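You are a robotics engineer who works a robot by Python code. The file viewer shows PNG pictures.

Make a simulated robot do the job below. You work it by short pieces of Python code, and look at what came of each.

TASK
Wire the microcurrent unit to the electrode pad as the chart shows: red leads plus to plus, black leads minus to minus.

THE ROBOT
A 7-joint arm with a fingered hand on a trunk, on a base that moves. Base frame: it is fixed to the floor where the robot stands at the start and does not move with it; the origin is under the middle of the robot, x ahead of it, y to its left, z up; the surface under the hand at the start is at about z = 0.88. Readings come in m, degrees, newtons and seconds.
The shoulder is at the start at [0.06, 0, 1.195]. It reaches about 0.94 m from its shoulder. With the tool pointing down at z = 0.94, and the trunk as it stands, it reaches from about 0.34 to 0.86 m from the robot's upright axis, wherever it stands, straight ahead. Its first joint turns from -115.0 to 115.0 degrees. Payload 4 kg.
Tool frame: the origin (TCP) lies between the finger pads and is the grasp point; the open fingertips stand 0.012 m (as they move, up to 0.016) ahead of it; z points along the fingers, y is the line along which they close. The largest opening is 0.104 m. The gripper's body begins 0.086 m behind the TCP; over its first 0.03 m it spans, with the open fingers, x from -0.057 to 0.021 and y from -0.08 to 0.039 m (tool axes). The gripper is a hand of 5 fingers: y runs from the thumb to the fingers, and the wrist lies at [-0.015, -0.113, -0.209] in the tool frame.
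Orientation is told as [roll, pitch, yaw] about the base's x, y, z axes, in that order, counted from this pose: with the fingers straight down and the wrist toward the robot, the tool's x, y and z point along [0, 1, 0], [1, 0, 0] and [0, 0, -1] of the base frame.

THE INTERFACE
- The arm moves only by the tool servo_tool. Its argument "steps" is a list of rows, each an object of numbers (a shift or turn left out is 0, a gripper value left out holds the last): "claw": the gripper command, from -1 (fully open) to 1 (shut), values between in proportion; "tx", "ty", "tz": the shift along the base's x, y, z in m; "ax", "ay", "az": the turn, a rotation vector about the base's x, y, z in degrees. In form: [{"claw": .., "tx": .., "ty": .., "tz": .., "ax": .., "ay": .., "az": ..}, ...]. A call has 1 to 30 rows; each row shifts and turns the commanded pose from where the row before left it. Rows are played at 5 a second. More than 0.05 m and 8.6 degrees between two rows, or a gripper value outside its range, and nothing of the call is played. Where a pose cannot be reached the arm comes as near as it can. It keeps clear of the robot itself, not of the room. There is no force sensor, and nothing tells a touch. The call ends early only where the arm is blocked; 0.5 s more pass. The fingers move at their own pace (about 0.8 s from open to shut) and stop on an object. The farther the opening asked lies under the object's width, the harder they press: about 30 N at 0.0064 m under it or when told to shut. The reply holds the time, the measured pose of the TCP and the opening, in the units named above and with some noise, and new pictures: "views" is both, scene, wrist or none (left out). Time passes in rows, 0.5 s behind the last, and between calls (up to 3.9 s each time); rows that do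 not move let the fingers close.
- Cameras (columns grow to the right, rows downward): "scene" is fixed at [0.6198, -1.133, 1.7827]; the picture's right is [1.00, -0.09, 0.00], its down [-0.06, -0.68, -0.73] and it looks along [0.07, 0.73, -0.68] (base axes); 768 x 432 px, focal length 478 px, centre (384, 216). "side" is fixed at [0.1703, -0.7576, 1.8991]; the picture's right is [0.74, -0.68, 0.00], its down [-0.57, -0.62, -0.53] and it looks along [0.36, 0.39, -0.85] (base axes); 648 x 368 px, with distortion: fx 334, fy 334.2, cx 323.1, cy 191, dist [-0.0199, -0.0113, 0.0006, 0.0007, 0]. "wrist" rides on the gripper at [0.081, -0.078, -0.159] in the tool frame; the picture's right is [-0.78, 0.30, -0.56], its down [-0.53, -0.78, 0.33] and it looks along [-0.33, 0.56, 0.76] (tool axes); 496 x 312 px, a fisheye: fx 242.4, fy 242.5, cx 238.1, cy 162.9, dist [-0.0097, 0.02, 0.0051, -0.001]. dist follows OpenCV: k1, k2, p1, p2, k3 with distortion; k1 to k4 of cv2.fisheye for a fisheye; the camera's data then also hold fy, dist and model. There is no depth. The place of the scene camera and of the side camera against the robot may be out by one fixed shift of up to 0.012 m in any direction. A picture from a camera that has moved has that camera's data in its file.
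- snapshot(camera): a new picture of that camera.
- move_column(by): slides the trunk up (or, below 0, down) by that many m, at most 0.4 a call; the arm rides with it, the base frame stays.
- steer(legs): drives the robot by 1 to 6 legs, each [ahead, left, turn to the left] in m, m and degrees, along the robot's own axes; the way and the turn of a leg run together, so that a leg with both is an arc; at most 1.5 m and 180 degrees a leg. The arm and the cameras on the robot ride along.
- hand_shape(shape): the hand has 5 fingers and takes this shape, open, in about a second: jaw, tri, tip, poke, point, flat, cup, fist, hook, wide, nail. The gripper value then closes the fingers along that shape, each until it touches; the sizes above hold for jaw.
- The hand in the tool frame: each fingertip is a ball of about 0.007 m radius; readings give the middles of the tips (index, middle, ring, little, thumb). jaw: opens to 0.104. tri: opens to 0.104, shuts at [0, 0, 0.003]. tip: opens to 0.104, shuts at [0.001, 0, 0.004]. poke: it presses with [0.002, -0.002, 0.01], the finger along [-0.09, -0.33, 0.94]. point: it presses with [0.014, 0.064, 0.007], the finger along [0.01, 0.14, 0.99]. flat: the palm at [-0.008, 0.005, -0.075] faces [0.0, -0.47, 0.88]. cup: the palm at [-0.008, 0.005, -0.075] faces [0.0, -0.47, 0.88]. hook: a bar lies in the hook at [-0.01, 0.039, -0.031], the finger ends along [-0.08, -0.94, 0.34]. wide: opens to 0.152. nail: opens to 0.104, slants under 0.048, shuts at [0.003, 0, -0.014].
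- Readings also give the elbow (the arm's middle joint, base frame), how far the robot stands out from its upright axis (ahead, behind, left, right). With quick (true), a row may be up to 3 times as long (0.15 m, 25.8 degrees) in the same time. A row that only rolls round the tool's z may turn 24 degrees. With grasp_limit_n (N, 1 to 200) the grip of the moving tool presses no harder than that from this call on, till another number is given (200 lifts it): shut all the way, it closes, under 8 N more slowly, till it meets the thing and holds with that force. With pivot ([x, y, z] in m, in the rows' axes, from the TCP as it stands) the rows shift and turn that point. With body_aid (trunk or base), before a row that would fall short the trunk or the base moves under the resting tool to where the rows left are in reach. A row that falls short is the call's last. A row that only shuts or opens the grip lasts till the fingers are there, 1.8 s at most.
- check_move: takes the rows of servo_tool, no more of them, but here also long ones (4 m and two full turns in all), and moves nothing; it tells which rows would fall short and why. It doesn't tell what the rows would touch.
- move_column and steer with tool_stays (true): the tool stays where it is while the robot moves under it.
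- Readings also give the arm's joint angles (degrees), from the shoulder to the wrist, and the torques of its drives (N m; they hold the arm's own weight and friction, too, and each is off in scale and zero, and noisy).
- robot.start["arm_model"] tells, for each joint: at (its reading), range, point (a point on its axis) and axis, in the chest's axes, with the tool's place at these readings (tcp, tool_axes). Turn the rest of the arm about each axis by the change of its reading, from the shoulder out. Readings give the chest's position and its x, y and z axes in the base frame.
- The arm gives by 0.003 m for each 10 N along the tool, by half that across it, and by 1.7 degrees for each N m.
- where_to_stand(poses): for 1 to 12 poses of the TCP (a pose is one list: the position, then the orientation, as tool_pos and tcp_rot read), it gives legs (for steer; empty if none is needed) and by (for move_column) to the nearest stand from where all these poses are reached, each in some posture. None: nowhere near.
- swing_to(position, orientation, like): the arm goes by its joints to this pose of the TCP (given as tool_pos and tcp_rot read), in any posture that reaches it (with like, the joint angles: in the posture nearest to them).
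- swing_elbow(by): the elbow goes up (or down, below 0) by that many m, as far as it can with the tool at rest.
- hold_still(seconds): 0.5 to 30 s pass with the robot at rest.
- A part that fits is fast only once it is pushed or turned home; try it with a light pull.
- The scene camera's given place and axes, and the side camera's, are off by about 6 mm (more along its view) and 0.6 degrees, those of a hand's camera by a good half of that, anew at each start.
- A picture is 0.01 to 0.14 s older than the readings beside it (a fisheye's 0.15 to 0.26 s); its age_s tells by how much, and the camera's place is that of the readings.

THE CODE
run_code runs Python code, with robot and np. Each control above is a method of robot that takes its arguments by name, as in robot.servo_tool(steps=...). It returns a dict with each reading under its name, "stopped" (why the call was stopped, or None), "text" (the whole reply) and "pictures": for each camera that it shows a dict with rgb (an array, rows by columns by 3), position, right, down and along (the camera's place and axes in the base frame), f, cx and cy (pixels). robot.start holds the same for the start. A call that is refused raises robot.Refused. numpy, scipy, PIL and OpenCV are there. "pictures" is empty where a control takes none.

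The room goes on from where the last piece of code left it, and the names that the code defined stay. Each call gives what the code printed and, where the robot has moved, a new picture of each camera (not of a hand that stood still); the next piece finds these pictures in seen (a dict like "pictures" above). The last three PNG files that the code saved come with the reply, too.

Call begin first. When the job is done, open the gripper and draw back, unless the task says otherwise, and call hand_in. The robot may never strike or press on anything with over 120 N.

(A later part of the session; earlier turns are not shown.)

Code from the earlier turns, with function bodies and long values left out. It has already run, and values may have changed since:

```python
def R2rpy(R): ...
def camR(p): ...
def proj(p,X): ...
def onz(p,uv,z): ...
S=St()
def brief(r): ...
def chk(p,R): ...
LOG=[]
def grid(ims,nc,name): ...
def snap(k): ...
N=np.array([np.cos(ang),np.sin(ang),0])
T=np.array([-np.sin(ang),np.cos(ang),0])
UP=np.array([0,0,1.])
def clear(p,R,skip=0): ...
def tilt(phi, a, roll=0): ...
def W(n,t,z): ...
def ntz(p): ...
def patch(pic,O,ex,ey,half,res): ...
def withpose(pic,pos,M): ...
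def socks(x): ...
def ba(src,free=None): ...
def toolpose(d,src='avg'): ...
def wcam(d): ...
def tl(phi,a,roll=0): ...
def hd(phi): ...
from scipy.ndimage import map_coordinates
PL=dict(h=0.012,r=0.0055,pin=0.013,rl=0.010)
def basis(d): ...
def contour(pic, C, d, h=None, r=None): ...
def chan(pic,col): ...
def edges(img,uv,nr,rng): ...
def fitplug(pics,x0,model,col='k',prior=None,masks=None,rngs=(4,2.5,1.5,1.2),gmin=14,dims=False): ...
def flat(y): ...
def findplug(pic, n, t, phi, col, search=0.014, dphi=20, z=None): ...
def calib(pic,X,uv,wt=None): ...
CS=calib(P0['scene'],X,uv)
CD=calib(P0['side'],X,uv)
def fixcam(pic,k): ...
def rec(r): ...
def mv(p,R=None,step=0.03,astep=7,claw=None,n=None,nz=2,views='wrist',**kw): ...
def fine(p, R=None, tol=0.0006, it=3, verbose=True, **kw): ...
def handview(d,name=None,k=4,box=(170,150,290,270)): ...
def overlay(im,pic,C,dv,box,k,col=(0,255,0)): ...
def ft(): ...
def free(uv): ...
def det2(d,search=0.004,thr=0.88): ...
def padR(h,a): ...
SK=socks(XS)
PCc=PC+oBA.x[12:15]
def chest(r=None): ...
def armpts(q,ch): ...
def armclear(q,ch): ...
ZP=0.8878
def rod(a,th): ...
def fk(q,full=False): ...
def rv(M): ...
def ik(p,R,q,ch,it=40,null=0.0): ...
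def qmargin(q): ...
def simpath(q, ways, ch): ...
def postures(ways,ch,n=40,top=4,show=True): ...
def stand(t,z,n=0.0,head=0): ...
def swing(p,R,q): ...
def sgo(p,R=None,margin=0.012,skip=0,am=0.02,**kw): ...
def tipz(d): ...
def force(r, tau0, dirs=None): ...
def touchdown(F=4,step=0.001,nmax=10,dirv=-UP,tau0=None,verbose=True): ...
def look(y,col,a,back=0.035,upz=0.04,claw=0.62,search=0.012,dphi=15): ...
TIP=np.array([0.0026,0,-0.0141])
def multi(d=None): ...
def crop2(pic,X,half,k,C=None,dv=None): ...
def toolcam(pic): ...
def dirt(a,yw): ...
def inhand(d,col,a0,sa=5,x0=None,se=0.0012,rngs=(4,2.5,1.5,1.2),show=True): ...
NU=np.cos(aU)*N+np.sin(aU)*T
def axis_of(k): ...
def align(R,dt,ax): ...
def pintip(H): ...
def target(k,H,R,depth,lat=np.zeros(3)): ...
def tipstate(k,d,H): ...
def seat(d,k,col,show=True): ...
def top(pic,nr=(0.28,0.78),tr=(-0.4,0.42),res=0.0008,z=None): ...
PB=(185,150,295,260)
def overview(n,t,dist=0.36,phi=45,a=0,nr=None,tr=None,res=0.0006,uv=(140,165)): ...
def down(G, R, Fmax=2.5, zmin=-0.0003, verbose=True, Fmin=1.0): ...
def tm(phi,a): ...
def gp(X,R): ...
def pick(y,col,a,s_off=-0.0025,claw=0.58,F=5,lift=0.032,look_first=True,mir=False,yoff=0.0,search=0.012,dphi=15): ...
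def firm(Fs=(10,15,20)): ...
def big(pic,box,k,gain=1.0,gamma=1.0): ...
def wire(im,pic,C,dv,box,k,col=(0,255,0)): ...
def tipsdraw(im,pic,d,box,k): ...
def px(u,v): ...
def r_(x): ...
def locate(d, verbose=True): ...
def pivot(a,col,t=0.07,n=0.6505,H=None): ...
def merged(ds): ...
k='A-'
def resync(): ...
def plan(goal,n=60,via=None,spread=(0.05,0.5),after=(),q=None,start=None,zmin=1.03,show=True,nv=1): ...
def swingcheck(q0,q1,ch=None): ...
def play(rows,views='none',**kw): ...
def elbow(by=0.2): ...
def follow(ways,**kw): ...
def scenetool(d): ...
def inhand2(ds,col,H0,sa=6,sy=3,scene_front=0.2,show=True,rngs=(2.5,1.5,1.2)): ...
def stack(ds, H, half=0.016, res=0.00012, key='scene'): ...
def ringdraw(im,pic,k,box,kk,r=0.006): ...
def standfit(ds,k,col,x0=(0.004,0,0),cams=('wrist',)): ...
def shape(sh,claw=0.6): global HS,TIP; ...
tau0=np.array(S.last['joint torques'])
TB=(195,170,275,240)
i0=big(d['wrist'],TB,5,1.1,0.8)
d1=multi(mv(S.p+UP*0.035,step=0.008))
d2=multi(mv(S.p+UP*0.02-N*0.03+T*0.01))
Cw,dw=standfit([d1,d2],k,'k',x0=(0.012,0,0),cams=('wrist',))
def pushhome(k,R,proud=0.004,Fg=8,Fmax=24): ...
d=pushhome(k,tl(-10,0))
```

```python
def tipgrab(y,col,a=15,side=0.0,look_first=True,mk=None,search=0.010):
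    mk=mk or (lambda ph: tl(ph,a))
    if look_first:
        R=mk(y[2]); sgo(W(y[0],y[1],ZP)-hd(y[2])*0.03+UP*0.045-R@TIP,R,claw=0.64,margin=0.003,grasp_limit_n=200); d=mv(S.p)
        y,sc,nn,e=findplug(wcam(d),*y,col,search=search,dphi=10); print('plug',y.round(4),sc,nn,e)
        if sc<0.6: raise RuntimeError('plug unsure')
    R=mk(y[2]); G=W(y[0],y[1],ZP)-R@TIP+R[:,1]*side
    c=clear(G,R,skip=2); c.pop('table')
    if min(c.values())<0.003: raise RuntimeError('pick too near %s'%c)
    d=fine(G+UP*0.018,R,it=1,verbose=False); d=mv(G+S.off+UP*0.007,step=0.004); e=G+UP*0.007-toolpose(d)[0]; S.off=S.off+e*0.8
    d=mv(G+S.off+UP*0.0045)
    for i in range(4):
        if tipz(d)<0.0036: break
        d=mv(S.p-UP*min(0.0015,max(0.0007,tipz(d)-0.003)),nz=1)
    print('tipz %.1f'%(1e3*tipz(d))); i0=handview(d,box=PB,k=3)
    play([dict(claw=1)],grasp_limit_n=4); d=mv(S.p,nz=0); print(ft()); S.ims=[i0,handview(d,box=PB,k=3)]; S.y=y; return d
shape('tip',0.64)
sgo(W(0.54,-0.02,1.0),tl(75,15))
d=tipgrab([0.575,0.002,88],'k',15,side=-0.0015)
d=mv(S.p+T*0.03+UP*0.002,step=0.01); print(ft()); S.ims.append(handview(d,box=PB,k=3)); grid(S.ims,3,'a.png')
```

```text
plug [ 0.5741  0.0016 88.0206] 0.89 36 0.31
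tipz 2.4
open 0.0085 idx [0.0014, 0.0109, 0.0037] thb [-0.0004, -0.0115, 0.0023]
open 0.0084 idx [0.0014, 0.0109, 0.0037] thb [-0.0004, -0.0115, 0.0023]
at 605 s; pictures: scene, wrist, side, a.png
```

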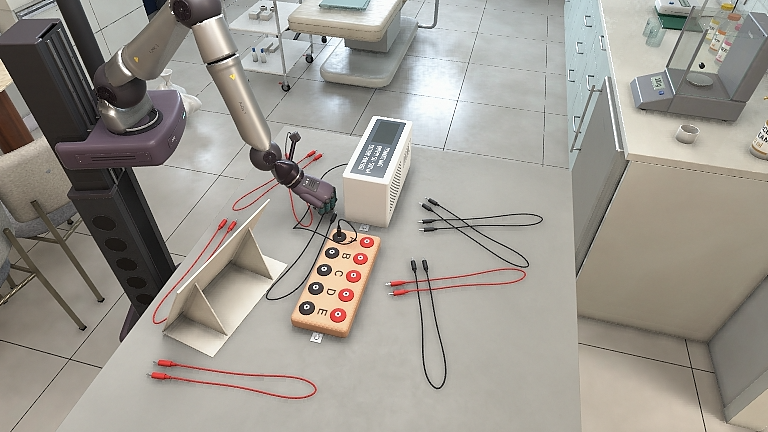

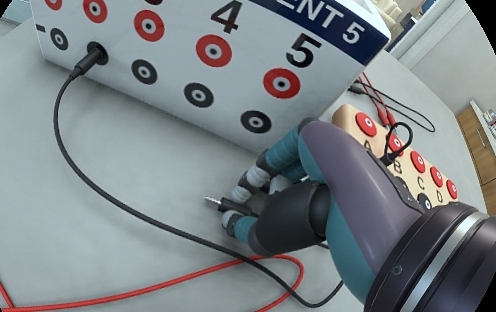

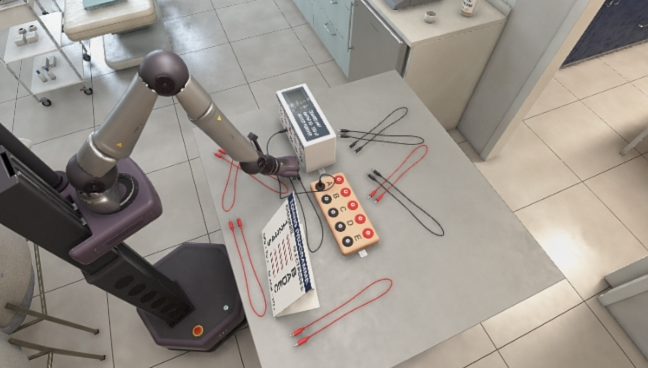

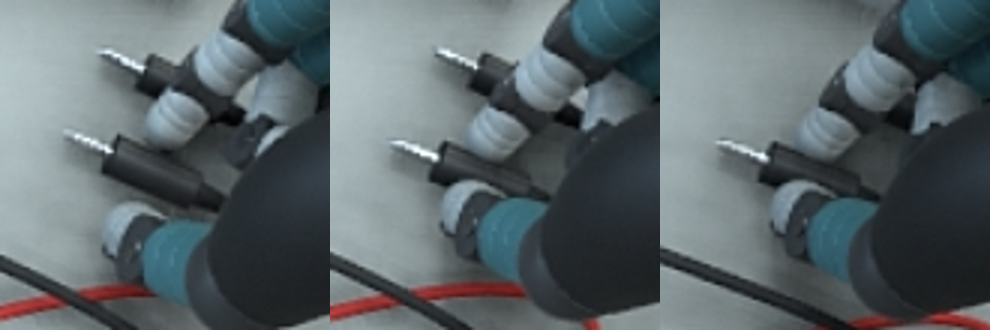

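```python
def thumbmask(d,c):
    tt=np.array(d['r']['fingertips'][4])
    if S.shape=='nail': pts=[(tt+[0,-k,-0.075*k],0.009) for k in (0,0.004,0.008,0.012)]
    else: pts=[(tt,0.0088),(tt+[0,-0.003,-0.006],0.0095),(tt+[0,-0.007,-0.014],0.0105),(tt+[0,-0.012,-0.024],0.0115),(tt+[0,-0.018,-0.034],0.013)]
    cs=[(proj(c,X)[0],r*c['f']/np.linalg.norm(X-PCc)) for X,r in pts]
    return lambda uv: np.min([np.linalg.norm(uv-q,axis=1)-r for q,r in cs],0)>0
def inhand3(ds,col,a0,sa=4,sy=2,e0_=0.001,se=0.002,x0=None,show=True,rngs=(3.5,2,1.5,1.2)):
    d=merged(ds); f=np.array(d['r']['fingertips']); mid=(f[0]+f[4])/2+np.array([0,-0.0002,0]); e0=dirt(a0+90,0); d0=dirt(a0,0); c=toolcam(d['wrist']); mask=thumbmask(d,c)
    model=lambda x:(mid+d0*x[0]+np.array([0,x[1],0])+e0*x[2],dirt(x[3],x[4]))
    prior=lambda x:np.array([x[0]/0.006,x[1]/0.001,(x[2]-e0_)/se,(x[3]-a0)/sa,x[4]/sy]); best=None
    for xx in ([x0] if x0 is not None else [[s0,0,e0_,a0,0] for s0 in (0.002,0.006,-0.002)]):
        x,n,e,_=fitplug([c],xx,model,col,prior=prior,masks=[mask],rngs=rngs,gmin=9); sc=e+0.02*(30-n)+0.02*np.sum(prior(x)**2)
        if best is None or sc<best[0]: best=(sc,x,n,e)
    _,x,n,e=best; C,dv=model(x)
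    if show: print('inhand s %.1f y %.1f e %.1f a %.1f yaw %.1f n %d rms %.2f'%(x[0]*1e3,x[1]*1e3,x[2]*1e3,x[3],x[4],n,e),'tip',(1e3*(C+dv*(PL['h']+PL['pin']))).round(1),'open',d['r']['opening'])
    return dict(C=C,d=dv,x=x,n=n,e=e,cam=c)
def showH(H,k=6,box=(195,172,275,232)): return wire(big(H['cam'],box,k,1.15,0.75),H['cam'],H['C'],H['d'],box,k)
d=mv(S.p+UP*0.03+T*0.02,step=0.015); H0=inhand3([d],'k',15,e0_=0.002)
k='1-'; R=tl(0,15)
ways=plan(gp(SK[k]-N*0.075+UP*0.005,R),n=20,via=[gp(W(0.54,0.17,0.96),tl(45,15))],spread=(0.01,0.1),zmin=0.94,after=[gp(SK[k]-N*0.02,R)])
follow(ways); d=mv(S.p); H=inhand3([d],'k',15,e0_=0.002)
grid([showH(H0),showH(H)],2,'a.png')
```

```text
inhand s -0.7 y -0.1 e 2.6 a 17.0 yaw -1.5 n 24 rms 0.36 tip [24.8 -1.3 13.2] open 0.0084
  39 [-39.  76. -50.  61.  12.  65. 125.] margin 39 clear 0.097 err 0.0001 elbow 0.08 L 2.5
  38 [-42.  80. -59.  61.  22.  66. 120.] margin 37 clear 0.097 err 0.0001 elbow 0.06 L 2.5
  38 [-43.  81. -60.  61.  24.  67. 119.] margin 38 clear 0.097 err 0.0000 elbow 0.05 L 2.4
t 609.9 pos [0.6113 0.0548 0.9308] rot [14.9, -0.1, -109.0] open 0.0001 q [-45.8, 70.1, -46.9, 74.5, 7.4, 59.7, 128.9] stop None
inhand s -0.0 y -0.2 e 2.5 a 15.2 yaw -0.1 n 1 rms 0.02 tip [25.6 -1.1 13.4] open 0.0001
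at 611 s; pictures: scene, wrist, side, a.png
```

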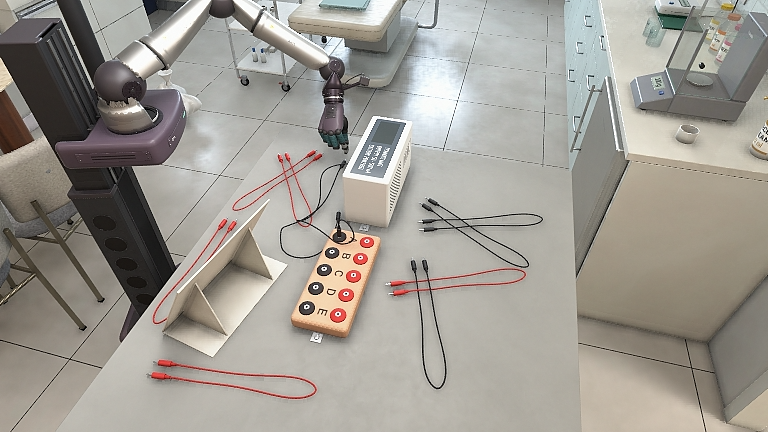

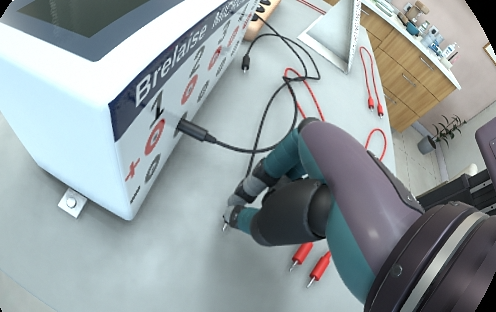

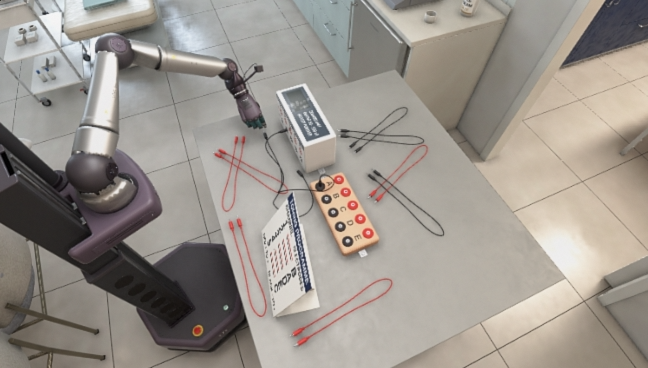

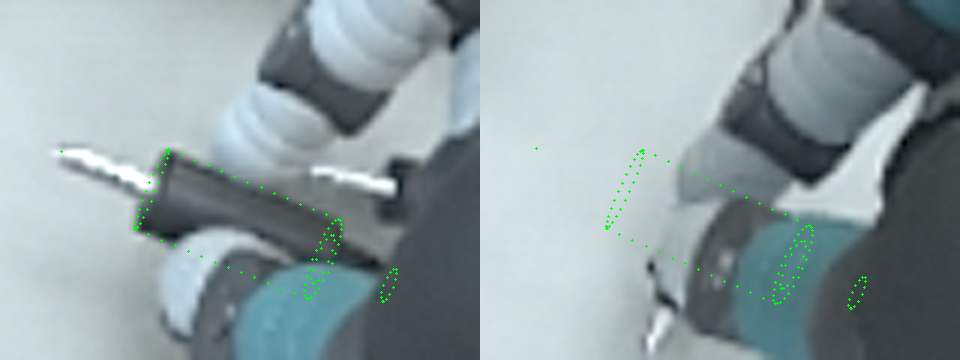

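```python
play([dict(claw=0.6)],grasp_limit_n=200); sgo(S.p+UP*0.11-N*0.03,margin=0.005); shape('nail',0.58)
overview(0.54,0.10,0.38,phi=30,res=0.0007,nr=(0.3,0.70),tr=(-0.25,0.36)).save('a.png'); brief(S.last)
```

```text
t 622.2 pos [ 0.4575 -0.0261  1.0775] rot [-0.1, 0.0, -79.1] open 0.0222 q [-60.0, 30.6, -58.1, 114.3, -15.6, 46.4, 96.4] stop None
at 622 s; pictures: scene, wrist, side, a.png
```

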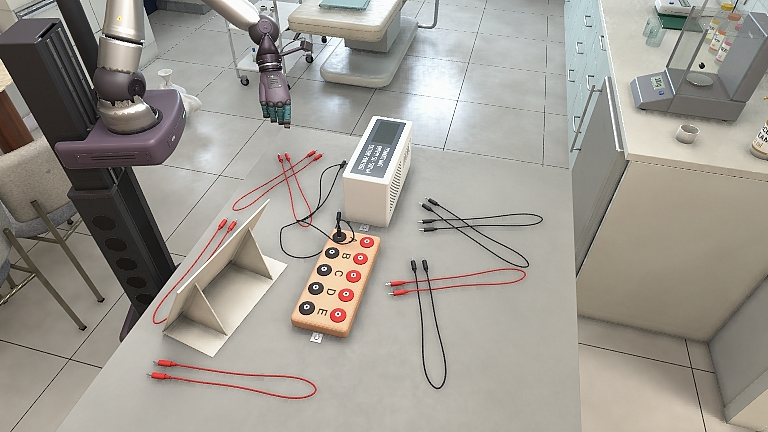

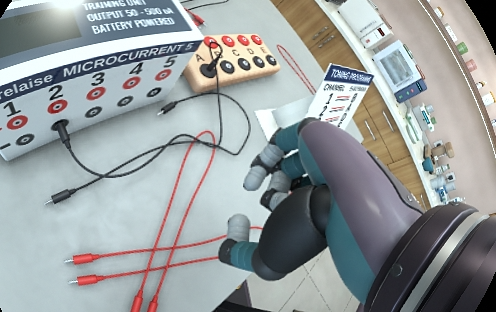

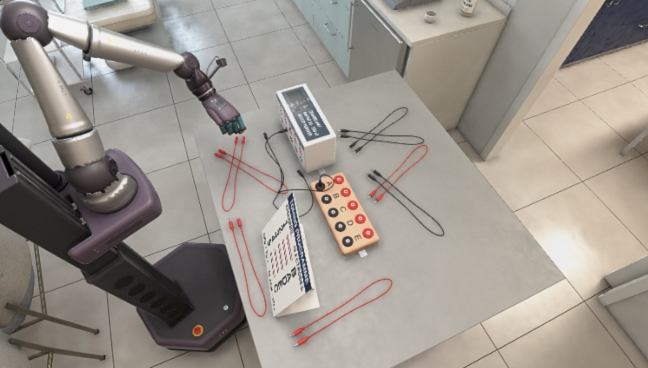

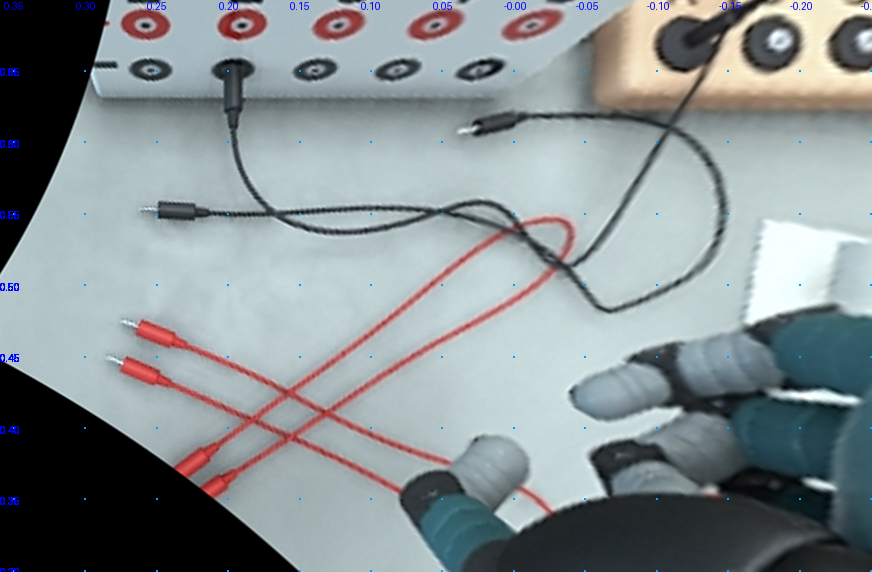

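```python
def to_unit(k,col,a,via=None):
    R=tl(0,a); goal=gp(SK[k]-N*0.062+UP*0.0,R)
    ways=plan(goal,n=16,via=via,spread=(0.008,0.08),zmin=0.93,after=[gp(SK[k]-N*0.015,R)],show=False); follow(ways)
    d=mv(S.p); H=inhand3([d],col,a); return d,H
def feed(k,H,R,deps,tau0,col,Fg=None,Fmax=6,track=True):
    ax=axis_of(k); ims=[]
    for dep in deps:
        kw=dict(claw=1.0,grasp_limit_n=Fg) if Fg else {}
        d=mv(target(k,H,R,dep)+S.off,nz=1,**kw); F=force(S.last,tau0); f=-F@ax
        print(' dep %.1f'%(dep*1e3),tipstate(k,d,H).round(1),'F',ntz(F).round(1),'open',S.last['opening']); ims.append(big(d['wrist'],(195,172,275,232),3,1.15,0.75))
        if f>Fmax or (S.shape=='nail' and S.last['opening']<0.001): break
    S.ims+=ims; return d,f
def aim(k,col,H,a,R=None,dep=-0.006):
    R=align(S.R if R is None else R,H['d'],axis_of(k)); d=fine(target(k,H,R,dep),R,step=0.015,it=2,verbose=False)
    H=inhand3([d],col,a,x0=H['x'],rngs=(2,1.5,1.2)); print('aim',tipstate(k,d,H).round(1))
    e=target(k,H,R,dep)-toolpose(d)[0]; S.off=S.off+0.7*e
    d=mv(target(k,H,R,dep+0.003)+S.off,nz=1); return H,R,np.array(S.last['joint torques'])
sgo(W(0.54,0.2,1.0),tl(75,18))
d=pick([0.552,0.236,88],'k',18,s_off=-0.001,lift=0.03); ims0=S.ims
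k='1-'; d,H=to_unit(k,'k',18); grid(ims0+[showH(H,4)],4,'a.png')
```

```text
plug [ 0.5534  0.2363 86.3633] 0.88 36 0.2
down z/F 1.8/-0.5 1.2/-0.2 1.2/-0.3 0.6/0.1 -0.0/2.6 err [ 1.1  0.1 -0. ]
open 0.0042 idx [0.0054, 0.0063, -0.0127] thb [0.0028, -0.014, -0.0146] z 0.1
open 0.0026 idx [0.0052, 0.0073, -0.0122] thb [0.0025, -0.0142, -0.0143]
t 641.2 pos [0.6282 0.0475 0.9082] rot [18.1, -0.1, -109.1] open 0.0027 q [-47.0, 76.7, -52.6, 71.9, 15.0, 57.8, 127.5] stop None
inhand s 3.2 y -0.9 e 1.9 a 20.3 yaw -6.0 n 17 rms 0.46 tip [31.2 -7.3 -1.1] open 0.0027
at 642 s; pictures: scene, wrist, side, a.png
```

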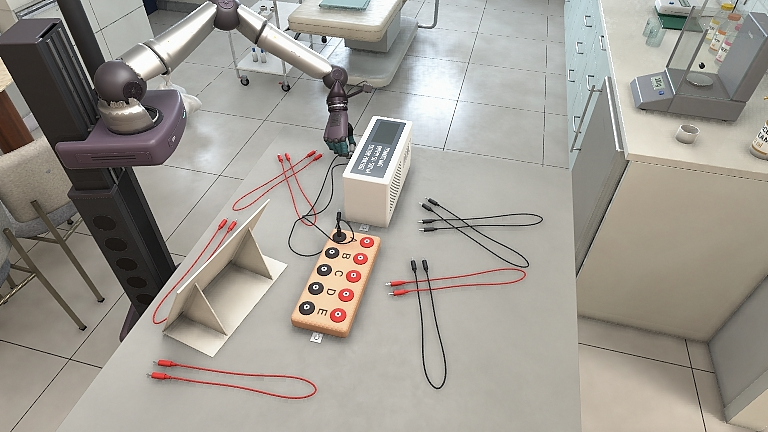

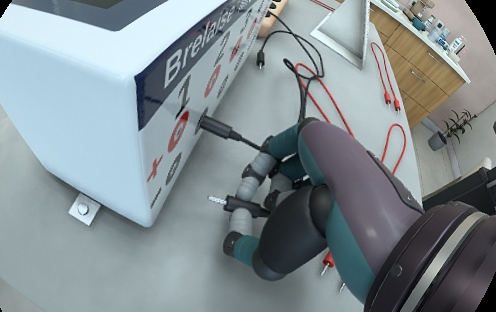

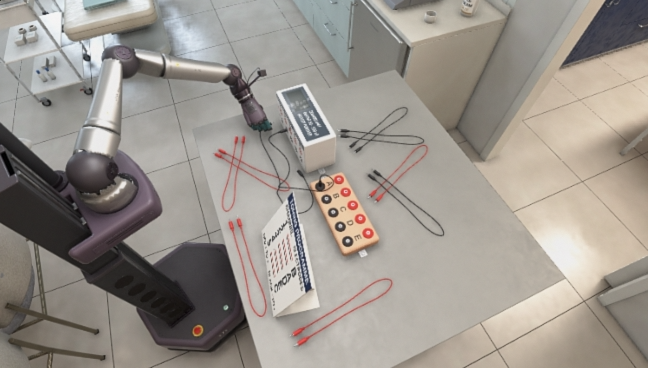

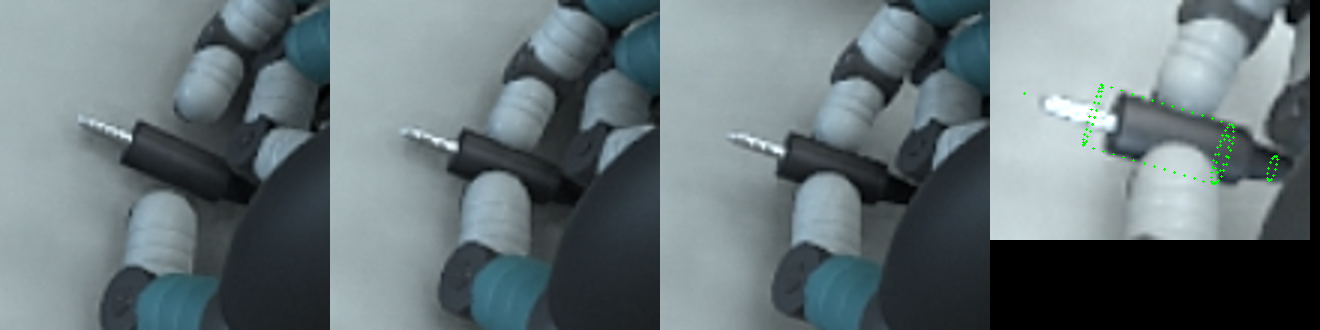

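```python
def inhand3(ds,col,a0,sa=4,sy=2.5,e0_=0.001,se=0.002,x0=None,show=True,rngs=(1.5,1.2,1.0)):
    d=merged(ds); f=np.array(d['r']['fingertips']); mid=(f[0]+f[4])/2+np.array([0,-0.0002,0]); e0=dirt(a0+90,0); d0=dirt(a0,0); c=toolcam(d['wrist']); mask=thumbmask(d,c)
    model=lambda x:(mid+d0*x[0]+np.array([0,x[1],0])+e0*x[2],dirt(x[3],x[4]))
    prior=lambda x:np.array([x[0]/0.006,x[1]/0.001,(x[2]-e0_)/se,(x[3]-a0)/sa,x[4]/sy]); img=chan(c,col)
    if x0 is None:
        best=None
        for yw in np.arange(-12,12.1,3):
            ff,U,uv,nr,X,kind=contour(c,*model([0,0,e0_,a0,yw])); wt=np.where(kind=='s',1,2.0); dv=dirt(a0,yw)
            for s_ in np.arange(-0.007,0.0081,0.00075):
                for y_ in np.arange(-0.004,0.0041,0.00066):
                    u2=proj(c,X+d0*s_+[0,y_,0]); g=map_coordinates(img,(u2+nr*0.9).T[::-1],order=1)-map_coordinates(img,(u2-nr*0.9).T[::-1],order=1)
                    sc=np.sum(np.clip(g,-10,45)*wt*mask(u2))
                    if best is None or sc>best[0]: best=(sc,[s_,y_,e0_,a0,yw])
        x0=best[1]
    x,n,e,_=fitplug([c],x0,model,col,prior=prior,masks=[mask],rngs=rngs,gmin=9); C,dv=model(x)
    if show: print('inhand s %.1f y %.1f e %.1f a %.1f yaw %.1f n %d rms %.2f'%(x[0]*1e3,x[1]*1e3,x[2]*1e3,x[3],x[4],n,e),'tip',(1e3*(C+dv*(PL['h']+PL['pin']))).round(1),'open',d['r']['opening'])
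    return dict(C=C,d=dv,x=x,n=n,e=e,cam=c)
H=inhand3([d],'k',18); H_=inhand3([d],'k',18,sa=20,sy=20,x0=H['x']); HG=inhand3([S.dG],'k',18,sa=0.5,sy=10); p,Rm=toolpose(S.dG); print((p+Rm@HG['C'])[2]-ZP,ft())
grid([showH(H,7),showH(HG,7)],2,'a.png')
```

```text
inhand s -0.8 y 0.4 e 3.5 a 15.0 yaw -9.6 n 27 rms 0.40 tip [27.5 -7.6 -3.2] open 0.0027
inhand s -0.7 y -0.2 e 2.1 a 6.9 yaw -12.7 n 26 rms 0.35 tip [28.4 -9.6 -8.1] open 0.0027
inhand s -0.9 y 1.3 e 2.6 a 18.1 yaw -2.4 n 27 rms 0.46 tip [27.9 -3.9 -3.1] open 0.0042
-0.0024643623147341254 open 0.0027 idx [0.0052, 0.0073, -0.0122] thb [0.0024, -0.014, -0.014]
at 642 s; pictures: a.png
```

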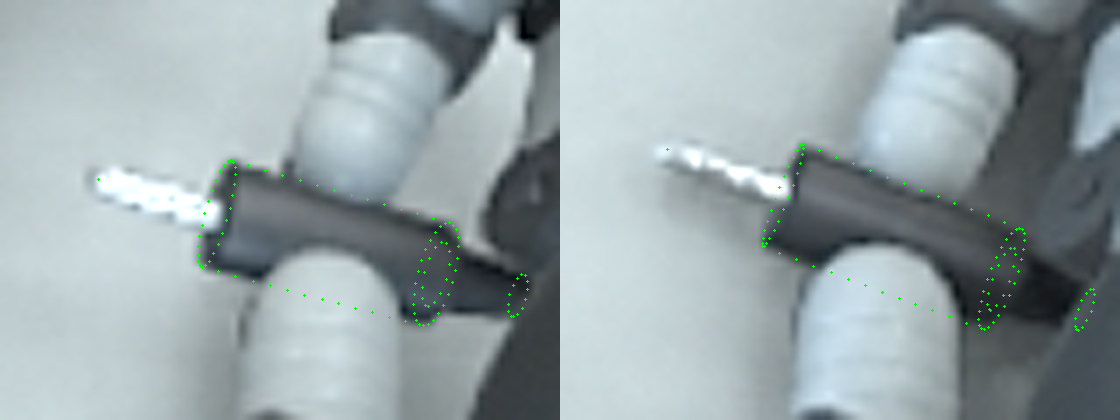

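```python
R=tl(5,18); G=W(0.56,0.265,ZP)-R@TIP
sgo(G+UP*0.025,R,margin=0.003); d=mv(G+S.off+UP*0.004,step=0.006)
play([dict(claw=0.62)],grasp_limit_n=200); d=mv(S.p+UP*0.025-hd(5)*0.02,step=0.008)
y,sc,nn,e=findplug(wcam(d),0.56,0.265,15,'k',dphi=30); print(y,sc,nn,e); crop2(wcam(d),W(y[0],y[1],ZP),45,5,W(y[0],y[1],ZP),hd(y[2])).save('a.png')
```

```text
[ 0.544   0.2588 44.7416] 0.37 18 0.75
at 648 s; pictures: scene, wrist, side, a.png
```

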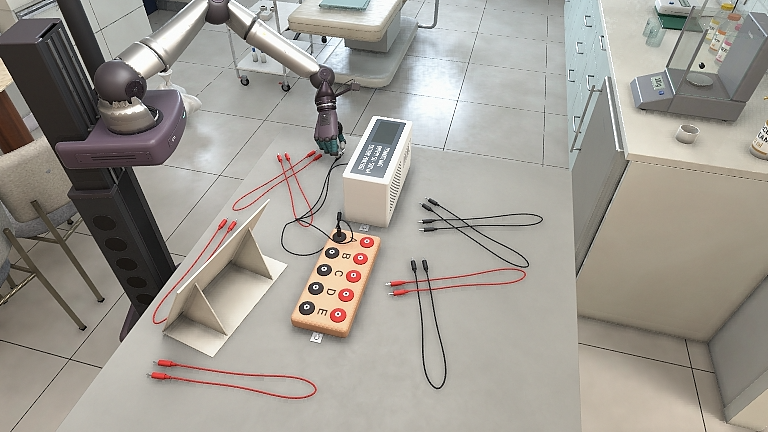

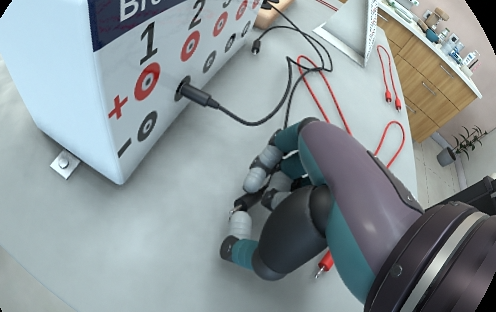

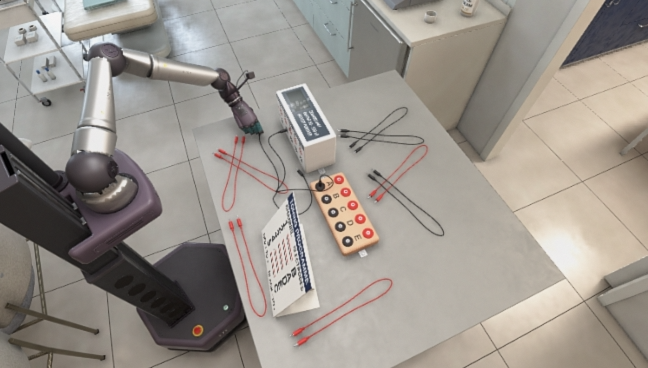

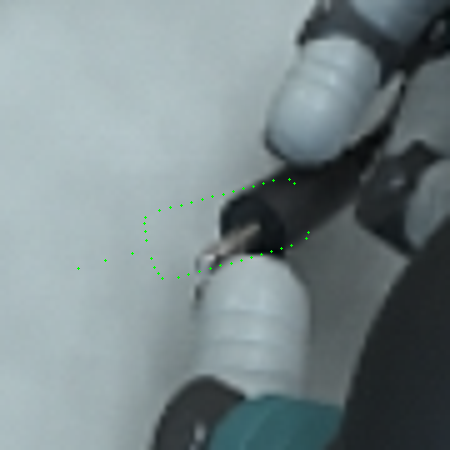

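```python
sgo(S.p+UP*0.09,margin=0.003)
overview(0.54,0.10,0.36,phi=40,res=0.0007,nr=(0.36,0.70),tr=(-0.25,0.36)).save('a.png')
```

```text
at 655 s; pictures: scene, wrist, side, a.png
```

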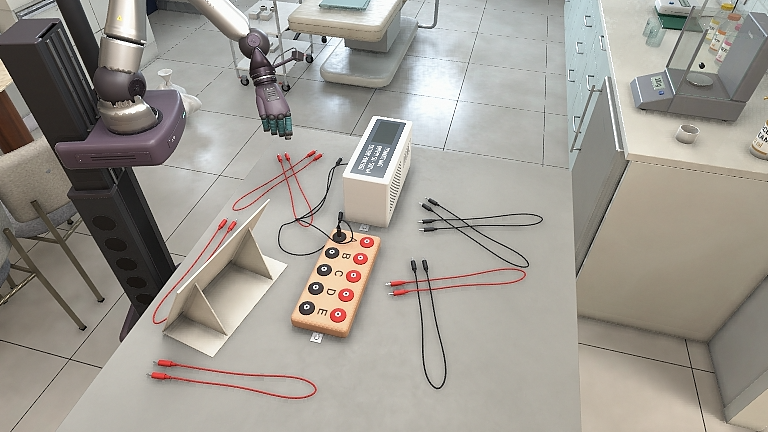

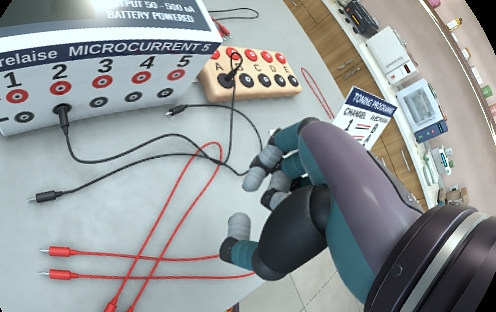

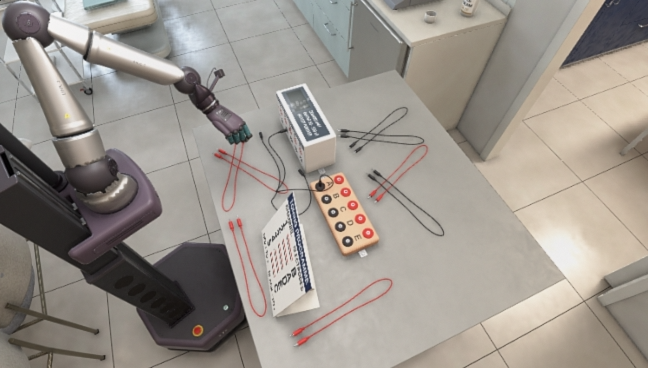

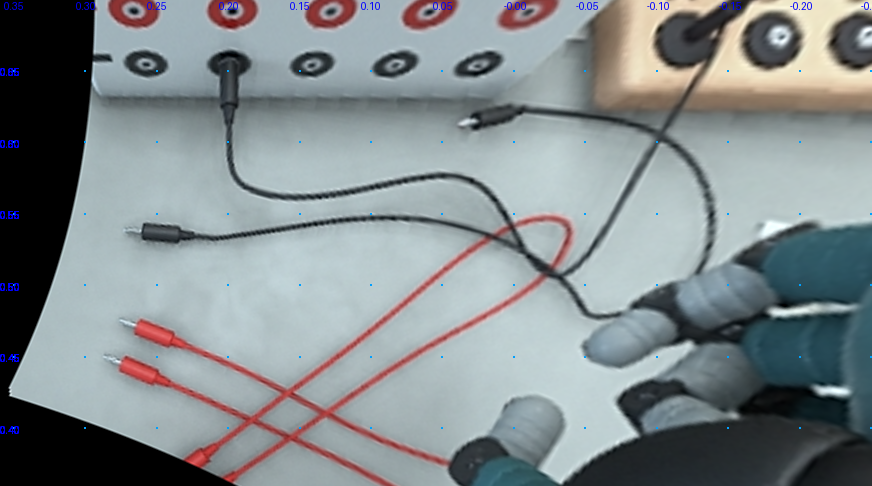

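```python
def grab(y,col,a=18,Fs=(12,20),lift=0.03,**kw):
    kw.setdefault('s_off',-0.001)
    d=pick(y,col,a,lift=0,**kw); ims=S.ims
    mv(S.p+UP*0.004,nz=0,views='none')
    for F in Fs: play([dict(claw=1.0)]*2,grasp_limit_n=F)
    d=mv(S.p+UP*lift,step=0.01,nz=1); print(ft()); H=inhand3([d],col,a); S.ims=ims+[showH(H,4)]; grid(S.ims,3,'a.png')
    if S.last['opening']<0.001: raise RuntimeError('not held')
    return d,H
d,H=grab([0.537,0.249,86],'k'); ims0=S.ims
k='1-'; d,H=to_unit(k,'k',18,via=[gp(W(0.47,0.30,0.93),tl(55,18)),gp(W(0.50,0.28,0.93),tl(10,18))]); H_=inhand3([d],'k',18,sa=20,sy=20,x0=H['x']); grid(ims0+[showH(H,4)],4,'a.png')
```

```text
plug [ 0.5367  0.2477 85.1295] 0.88 36 0.2
down z/F 2.5/0.0 1.9/0.3 1.4/-0.3 0.6/0.9 0.1/2.6 err [0.  0.9 0.1]
open 0.0071 idx [0.0046, 0.0093, -0.0139] thb [0.0024, -0.0124, -0.0162] z -0.1
open 0.0049 idx [0.0042, 0.0082, -0.0135] thb [0.0016, -0.0129, -0.0158]
inhand s -0.6 y 0.9 e 3.2 a 19.2 yaw -2.6 n 26 rms 0.25 tip [26.6 -2.9 -3. ] open 0.0049
t 674.5 pos [0.6295 0.0492 0.9101] rot [18.0, -0.2, -109.0] open 0.0043 q [-49.4, 80.1, -59.1, 71.8, 23.3, 59.5, 122.5] stop None
inhand s -0.6 y 0.4 e 2.3 a 15.6 yaw -0.6 n 26 rms 0.36 tip [28.  -2.8 -4.9] open 0.0043
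inhand s -0.6 y -0.0 e 1.5 a 6.7 yaw -4.8 n 26 rms 0.28 tip [28.9 -5.1 -9.7] open 0.0043
at 675 s; pictures: scene, wrist, side, a.png
```

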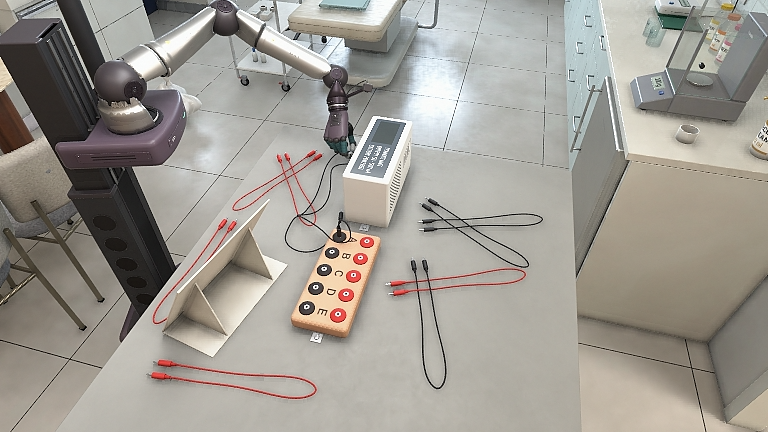

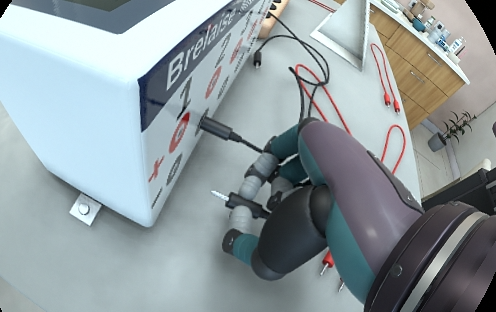

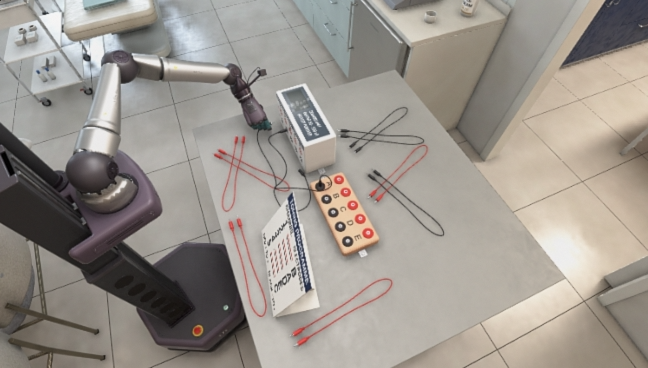

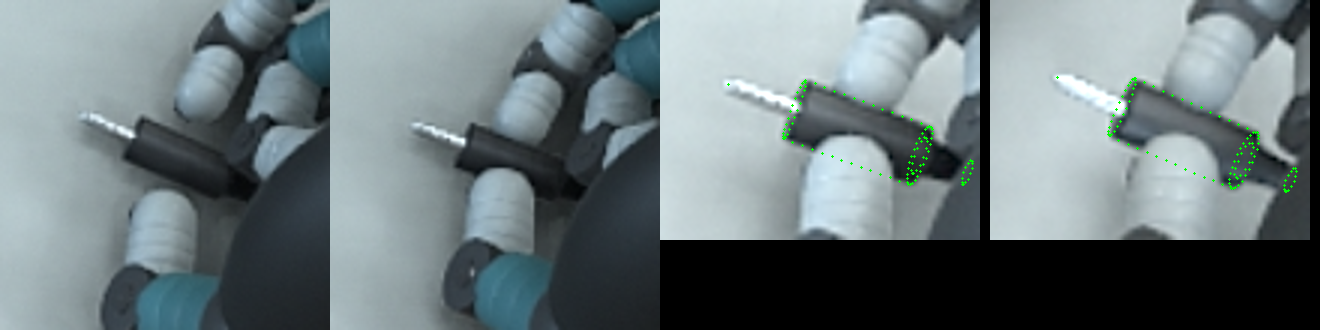

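```python
dl=[x for x in LOG if 'wrist' in x]; dlift=[x for x in dl if x['r']['time']<672][-1]
ZB=(206,182,242,212)
for nme,x in (('table',S.dG),('lift',dlift),('now',d)):
    print(nme); inhand3([x],'k',18,sa=30,sy=30)
grid([big(x['wrist'],ZB,13,1.5,0.7) for x in (S.dG,dlift,d)],3,'a.png')
```

```text
table
inhand s -0.7 y 0.5 e 2.7 a 25.4 yaw 1.0 n 25 rms 0.31 tip [26.2 -0.8 -1.2] open 0.0071
lift
inhand s -0.8 y 1.1 e 3.6 a 17.3 yaw -3.8 n 26 rms 0.25 tip [26.6 -3.2 -3.5] open 0.0049
now
inhand s -0.7 y 0.6 e 2.7 a 11.9 yaw -2.4 n 26 rms 0.35 tip [28.  -3.4 -6.2] open 0.0043
at 675 s; pictures: a.png
```

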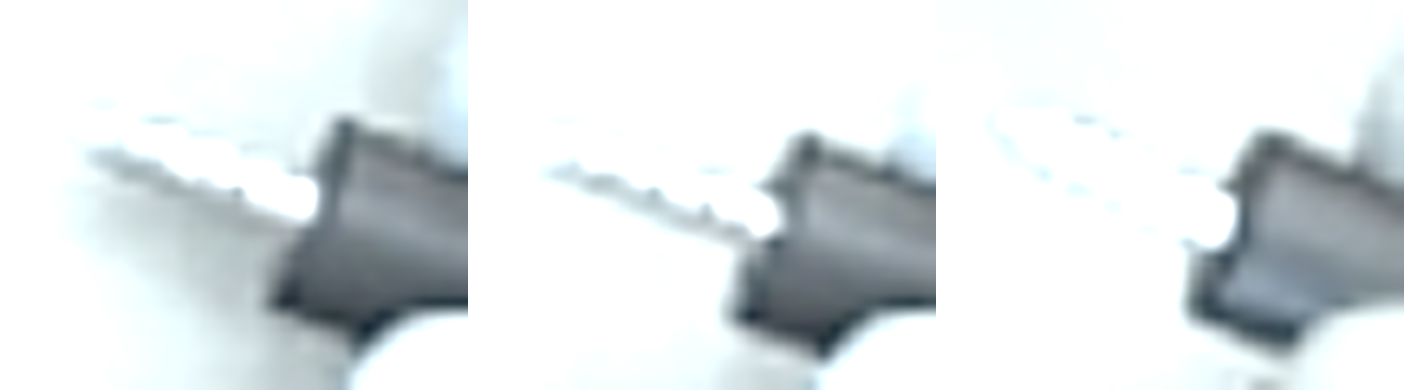

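```python
def sshot(p,**kw):
    d=mv(p,views='both',**kw); d['scene']=fixcam(d['scene'],'scene'); return d
H=inhand3([d],'k',13,sa=5)
p0=S.p-N*0.06+UP*0.05; ds=[sshot(p0+o_) for o_ in (np.zeros(3),UP*0.003+N*0.002,UP*0.0055-N*0.0017,UP*0.0095+N*0.001)]
H=inhand3(ds,'k',13,sa=5,x0=H['x'])
im,ex,ey=stack(ds,H,half=0.022,res=0.0001); print(ex,ey)
p,Rm=toolpose(ds[0]); grid([im,crop2(ds[0]['scene'],p+Rm@H['C'],14,15)],2,'a.png')
```

```text
inhand s -0.9 y 0.5 e 2.5 a 13.0 yaw -1.8 n 26 rms 0.35 tip [28.  -3.2 -5.8] open 0.0043
inhand s -0.5 y -0.2 e 2.2 a 21.1 yaw -2.1 n 26 rms 0.42 tip [27.  -3.5 -2.4] open 0.0039
[ 0.2701 -0.5904 -0.7606] [ 0.8495 -0.2256  0.4768]
at 679 s; pictures: scene, wrist, side, a.png
```

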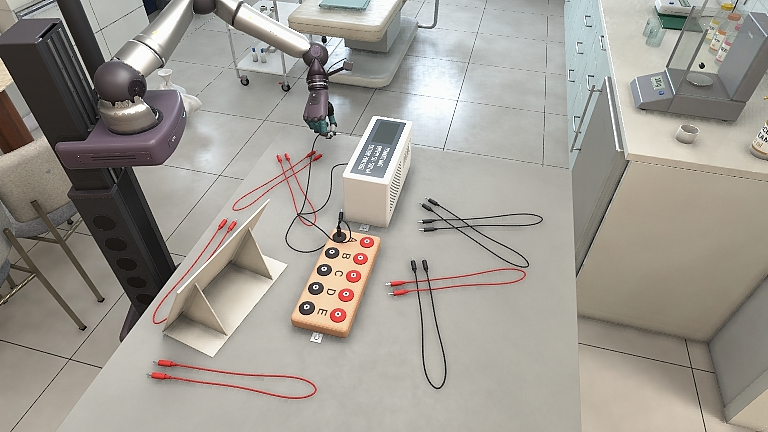

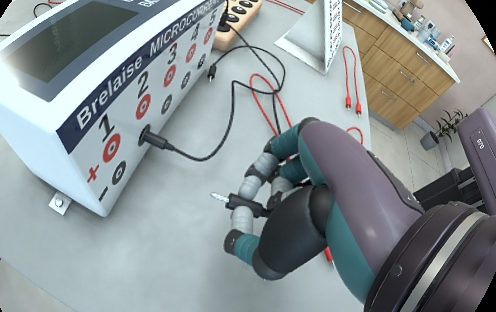

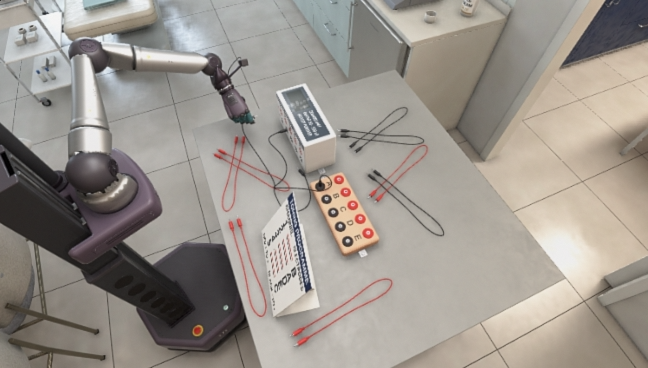

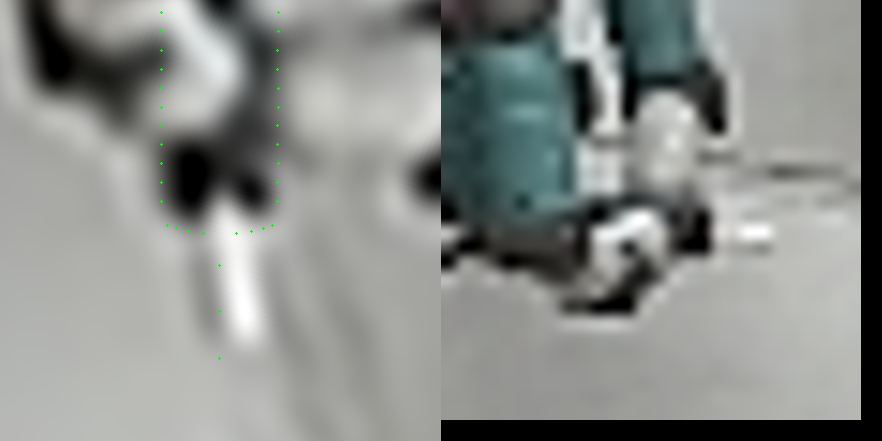

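```python
def ridge(ds,H,bias=0.00085,res=0.0001,half=0.022,sign=1):
    c0=scenetool(ds[0]); O=H['C']+H['d']*PL['h']; v=c0['position']-O; v/=np.linalg.norm(v); ey=H['d']-v*(H['d']@v); fs=np.linalg.norm(ey); ey/=fs; ex=np.cross(ey,-v)
    a=np.mean([patch(scenetool(d),O,ex,ey,half,res)[0] for d in ds],0).mean(2)*sign; xs=(np.arange(a.shape[1])-a.shape[1]//2)*res; out=[]
    upv=toolpose(ds[0])[1].T@UP; b=bias*np.sign(ex@upv) if sign>0 else 0
    for s0,s1 in ((0.001,0.006),(0.006,0.0115)):
        pr=a[int((half+s0*fs)/res):int((half+s1*fs)/res)].mean(0); m=np.abs(xs)<0.006; j=np.argmax(np.where(m,pr,-1e9)); bg=np.median(pr[(np.abs(xs-xs[j])>0.005)&(np.abs(xs-xs[j])<0.009)])
        out.append(((s0+s1)/2+PL['h'],xs[j]-b,pr[j]-bg))
    print('  ridge',[(round(o[1]*1e3,1),round(o[2])) for o in out])
    return [(s_,ex,O@ex+x_,0.0004 if c>25 else 0.001 if c>12 else 0.01) for s_,x_,c in out]
def inhand4(ds,col,H0,cons=(),sa=6,sy=4,show=True,dlast=None):
    d=merged(ds); f=np.array(d['r']['fingertips']); mid=(f[0]+f[4])/2; c=toolcam(d['wrist']); mask=thumbmask(d,c); a0=np.degrees(np.arctan2(H0['d'][2],H0['d'][0]))
    model=lambda x:(x[:3],dirt(x[3],x[4]),PL['h']*x[5],PL['r']*x[5]); e0=dirt(a0+90,0)
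    def prior(x):
        dv=dirt(x[3],x[4]); return np.array([(x[1]-mid[1])/0.0012,((x[:3]-mid)@e0-0.0015)/0.002,(x[3]-a0)/sa,x[4]/sy,(x[5]-0.99)/0.02]+[((x[:3]+dv*s_)@ex-v)/sg for s_,ex,v,sg in cons])
    x0=np.r_[H0['C'],a0,np.degrees(np.arcsin(H0['d'][1])),0.99]
    x,n,e,_=fitplug([c],x0,model,col,prior=prior,masks=[mask],rngs=(1.5,1.2,1.0),gmin=9); C,dv=model(x)[:2]
    if show: print('fused C',(C*1e3).round(1),'e %.1f a %.1f yaw %.1f sc %.3f n %d rms %.2f'%((C-mid)@e0*1e3,x[3],x[4],x[5],n,e),'tip',(1e3*(C+dv*(PL['h']+PL['pin']))).round(1),prior(x).round(1))
    return dict(C=C,d=dv,x=x,n=n,e=e,cam=c,sc=x[5])
def track(d,col,H0,show=True):
    # small change since H0: a turn about the pinch axis, with little slide
    c=toolcam(d['wrist']); mask=thumbmask(d,c); a0=np.degrees(np.arctan2(H0['d'][2],H0['d'][0])); y0=np.degrees(np.arcsin(H0['d'][1])); sc=H0.get('sc',1)
    model=lambda x:(H0['C']+x[:3],dirt(a0+x[3],y0+x[4]),PL['h']*sc,PL['r']*sc); los=(H0['C']-PCc)/np.linalg.norm(H0['C']-PCc)
    prior=lambda x:np.array([x[:3]@los/0.0001,x[3]/1.5,x[4]/1.0])*3
    x,n,e,_=fitplug([c],np.zeros(5),model,col,prior=prior,masks=[mask],rngs=(2,1.2,1.0),gmin=9); C,dv=model(x)[:2]; H=dict(H0,C=C,d=dv,n=n,e=e,cam=c)
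    if show: print('  track dC',(x[:3]*1e3).round(1),'da %.1f dyaw %.1f n %d rms %.2f'%(x[3],x[4],n,e),'dtip',((pintip(H)-pintip(H0))*1e3).round(1))
    return H
cons=ridge(ds,H); H=inhand4(ds,'k',H,cons)
def aim(k,col,H,R=None,dep=-0.006):
    R=align(S.R if R is None else R,H['d'],axis_of(k)); c=clear(target(k,H,R,0.012),R,skip=2); print('  clear',c)
    if min(c.values())<0.0: raise RuntimeError('aim too near')
    d=mv(target(k,H,R,dep-0.012)+S.off,R,step=0.02,nz=0,views='none'); d=fine(target(k,H,R,dep),R,step=0.01,it=1,verbose=False)
    H=track(d,col,H); e=target(k,H,R,dep)-toolpose(d)[0]; S.off=S.off+0.8*e
    d=mv(target(k,H,R,dep+0.003)+S.off,nz=1); print('aim',tipstate(k,d,H).round(1)); return H,R,np.array(S.last['joint torques'])
R=align(S.R,H['d'],NU); print(R2rpy(R),clear(target(k,H,R,0.014),R,skip=2))
```

```text
ridge [(np.float64(0.8), 74), (np.float64(1.4), 86)]
fused C [  2.4  -2.9 -12.7] e 1.5 a 20.5 yaw -2.5 sc 0.991 n 26 rms 0.44 tip [27.4 -4.  -3.4] [-0.6 -0.  -0.1 -0.6  0.1  0.7 -0.9]
[  20.5048    0.0513 -111.8734] {'table': 0.039, 'unit': 0.006, 'pad': 0.255, 'chart': 0.385, 'chartback': 0.421}
at 679 s; pictures: none, as the robot has not moved
```

```python
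def sidetool(d):
    p,R=toolpose(d); c=d['side']; return withpose(c,R.T@(c['position']-p),R.T@camR(c))
def stack2(ds,H,key,half=0.02,res=0.00015):
    dd=[dict(x,scene=x[key]) for x in ds]; return stack(dd,H,half,res)[0]
def measure(col,H,n=3,side=True,d1=UP*0.0022+N*0.0012):
    p0=S.p.copy(); ds=[]
    for i in range(n):
        d=sshot(p0+d1*(i-(n-1)/2),nz=2 if i==0 else 1)
        if side: d['side']=fixcam(snap('side'),'side')
        ds.append(d)
    H=track(merged(ds),col,H); cons=ridge(ds,H); H=inhand4(ds,col,H,cons,sa=4)
    S.ims=[stack2(ds,H,'scene')]+([stack2(ds,H,'side')] if side else [])+[showH(H,4)]; S.ds=ds; return H
mv(target(k,H,R,-0.062)+S.off,R,step=0.02,nz=0,views='none'); H=measure('k',H)
H,R,tau0=aim(k,'k',H); d=S.d; d['side']=fixcam(snap('side'),'side'); S.ims.append(stack2([d],H,'side'))
def peck(k,H,R,tau0,col,deps=(0.001,0.003,0.005,0.007),lat=np.zeros(3)):
    ax=axis_of(k)
    for dep in deps:
        d=mv(target(k,H,R,dep,lat)+S.off,nz=1); F=force(S.last,tau0); H2=track(d,col,H,show=False); sl=(H['C']-H2['C'])@H['d']
        print(' dep %.1f'%(dep*1e3),tipstate(k,d,H).round(1),'F',ntz(F).round(1),'slip %.1f'%(sl*1e3),'dtip',((pintip(H2)-pintip(H))*1e3).round(1),'n',H2['n'],'open',S.last['opening']); S.ims.append(big(d['wrist'],(195,172,275,232),4,1.15,0.75))
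        if -F@ax>3.5: return False
    return True
ok=peck(k,H,R,tau0,'k'); grid(S.ims,4,'a.png')
```

```text
track dC [-0. -0.  0.] da 0.1 dyaw -0.1 n 26 rms 0.48 dtip [-0.  -0.1  0.1]
  ridge [(np.float64(-0.7), 47), (np.float64(-0.2), 56)]
fused C [  2.   -2.6 -12.1] e 2.2 a 20.2 yaw -3.1 sc 0.994 n 26 rms 0.47 tip [27.1 -4.1 -2.9] [-0.4  0.3 -0.1 -0.8  0.2  0.6 -0.5]
  clear {'table': 0.04, 'unit': 0.007, 'pad': 0.256, 'chart': 0.384, 'chartback': 0.421}
  track dC [ 0.1 -0.   0.1] da -0.5 dyaw 0.3 n 27 rms 0.42 dtip [ 0.2  0.1 -0.1]
aim [-4.6  0.2 -0.8]
 dep 1.0 [ 0.6 -0.5  0.3] F [ 0.5  0.1 -0.9] slip 0.0 dtip [ 0.   0.1 -0.1] n 27 open 0.0039
 dep 3.0 [ 2.6  0.4 -1. ] F [ 0.4  0.  -0.9] slip 0.0 dtip [ 0.   0.1 -0.1] n 27 open 0.0039
 dep 5.0 [ 4.   0.5 -0.7] F [-0.2  0.5 -1. ] slip 0.1 dtip [-0.1  0.1 -0.1] n 27 open 0.004
 dep 7.0 [ 5.2  0.2 -1.1] F [-2.3  0.3 -0.6] slip 0.1 dtip [-0.   0.4 -0.2] n 27 open 0.0039
at 689 s; pictures: scene, wrist, side, a.png
```

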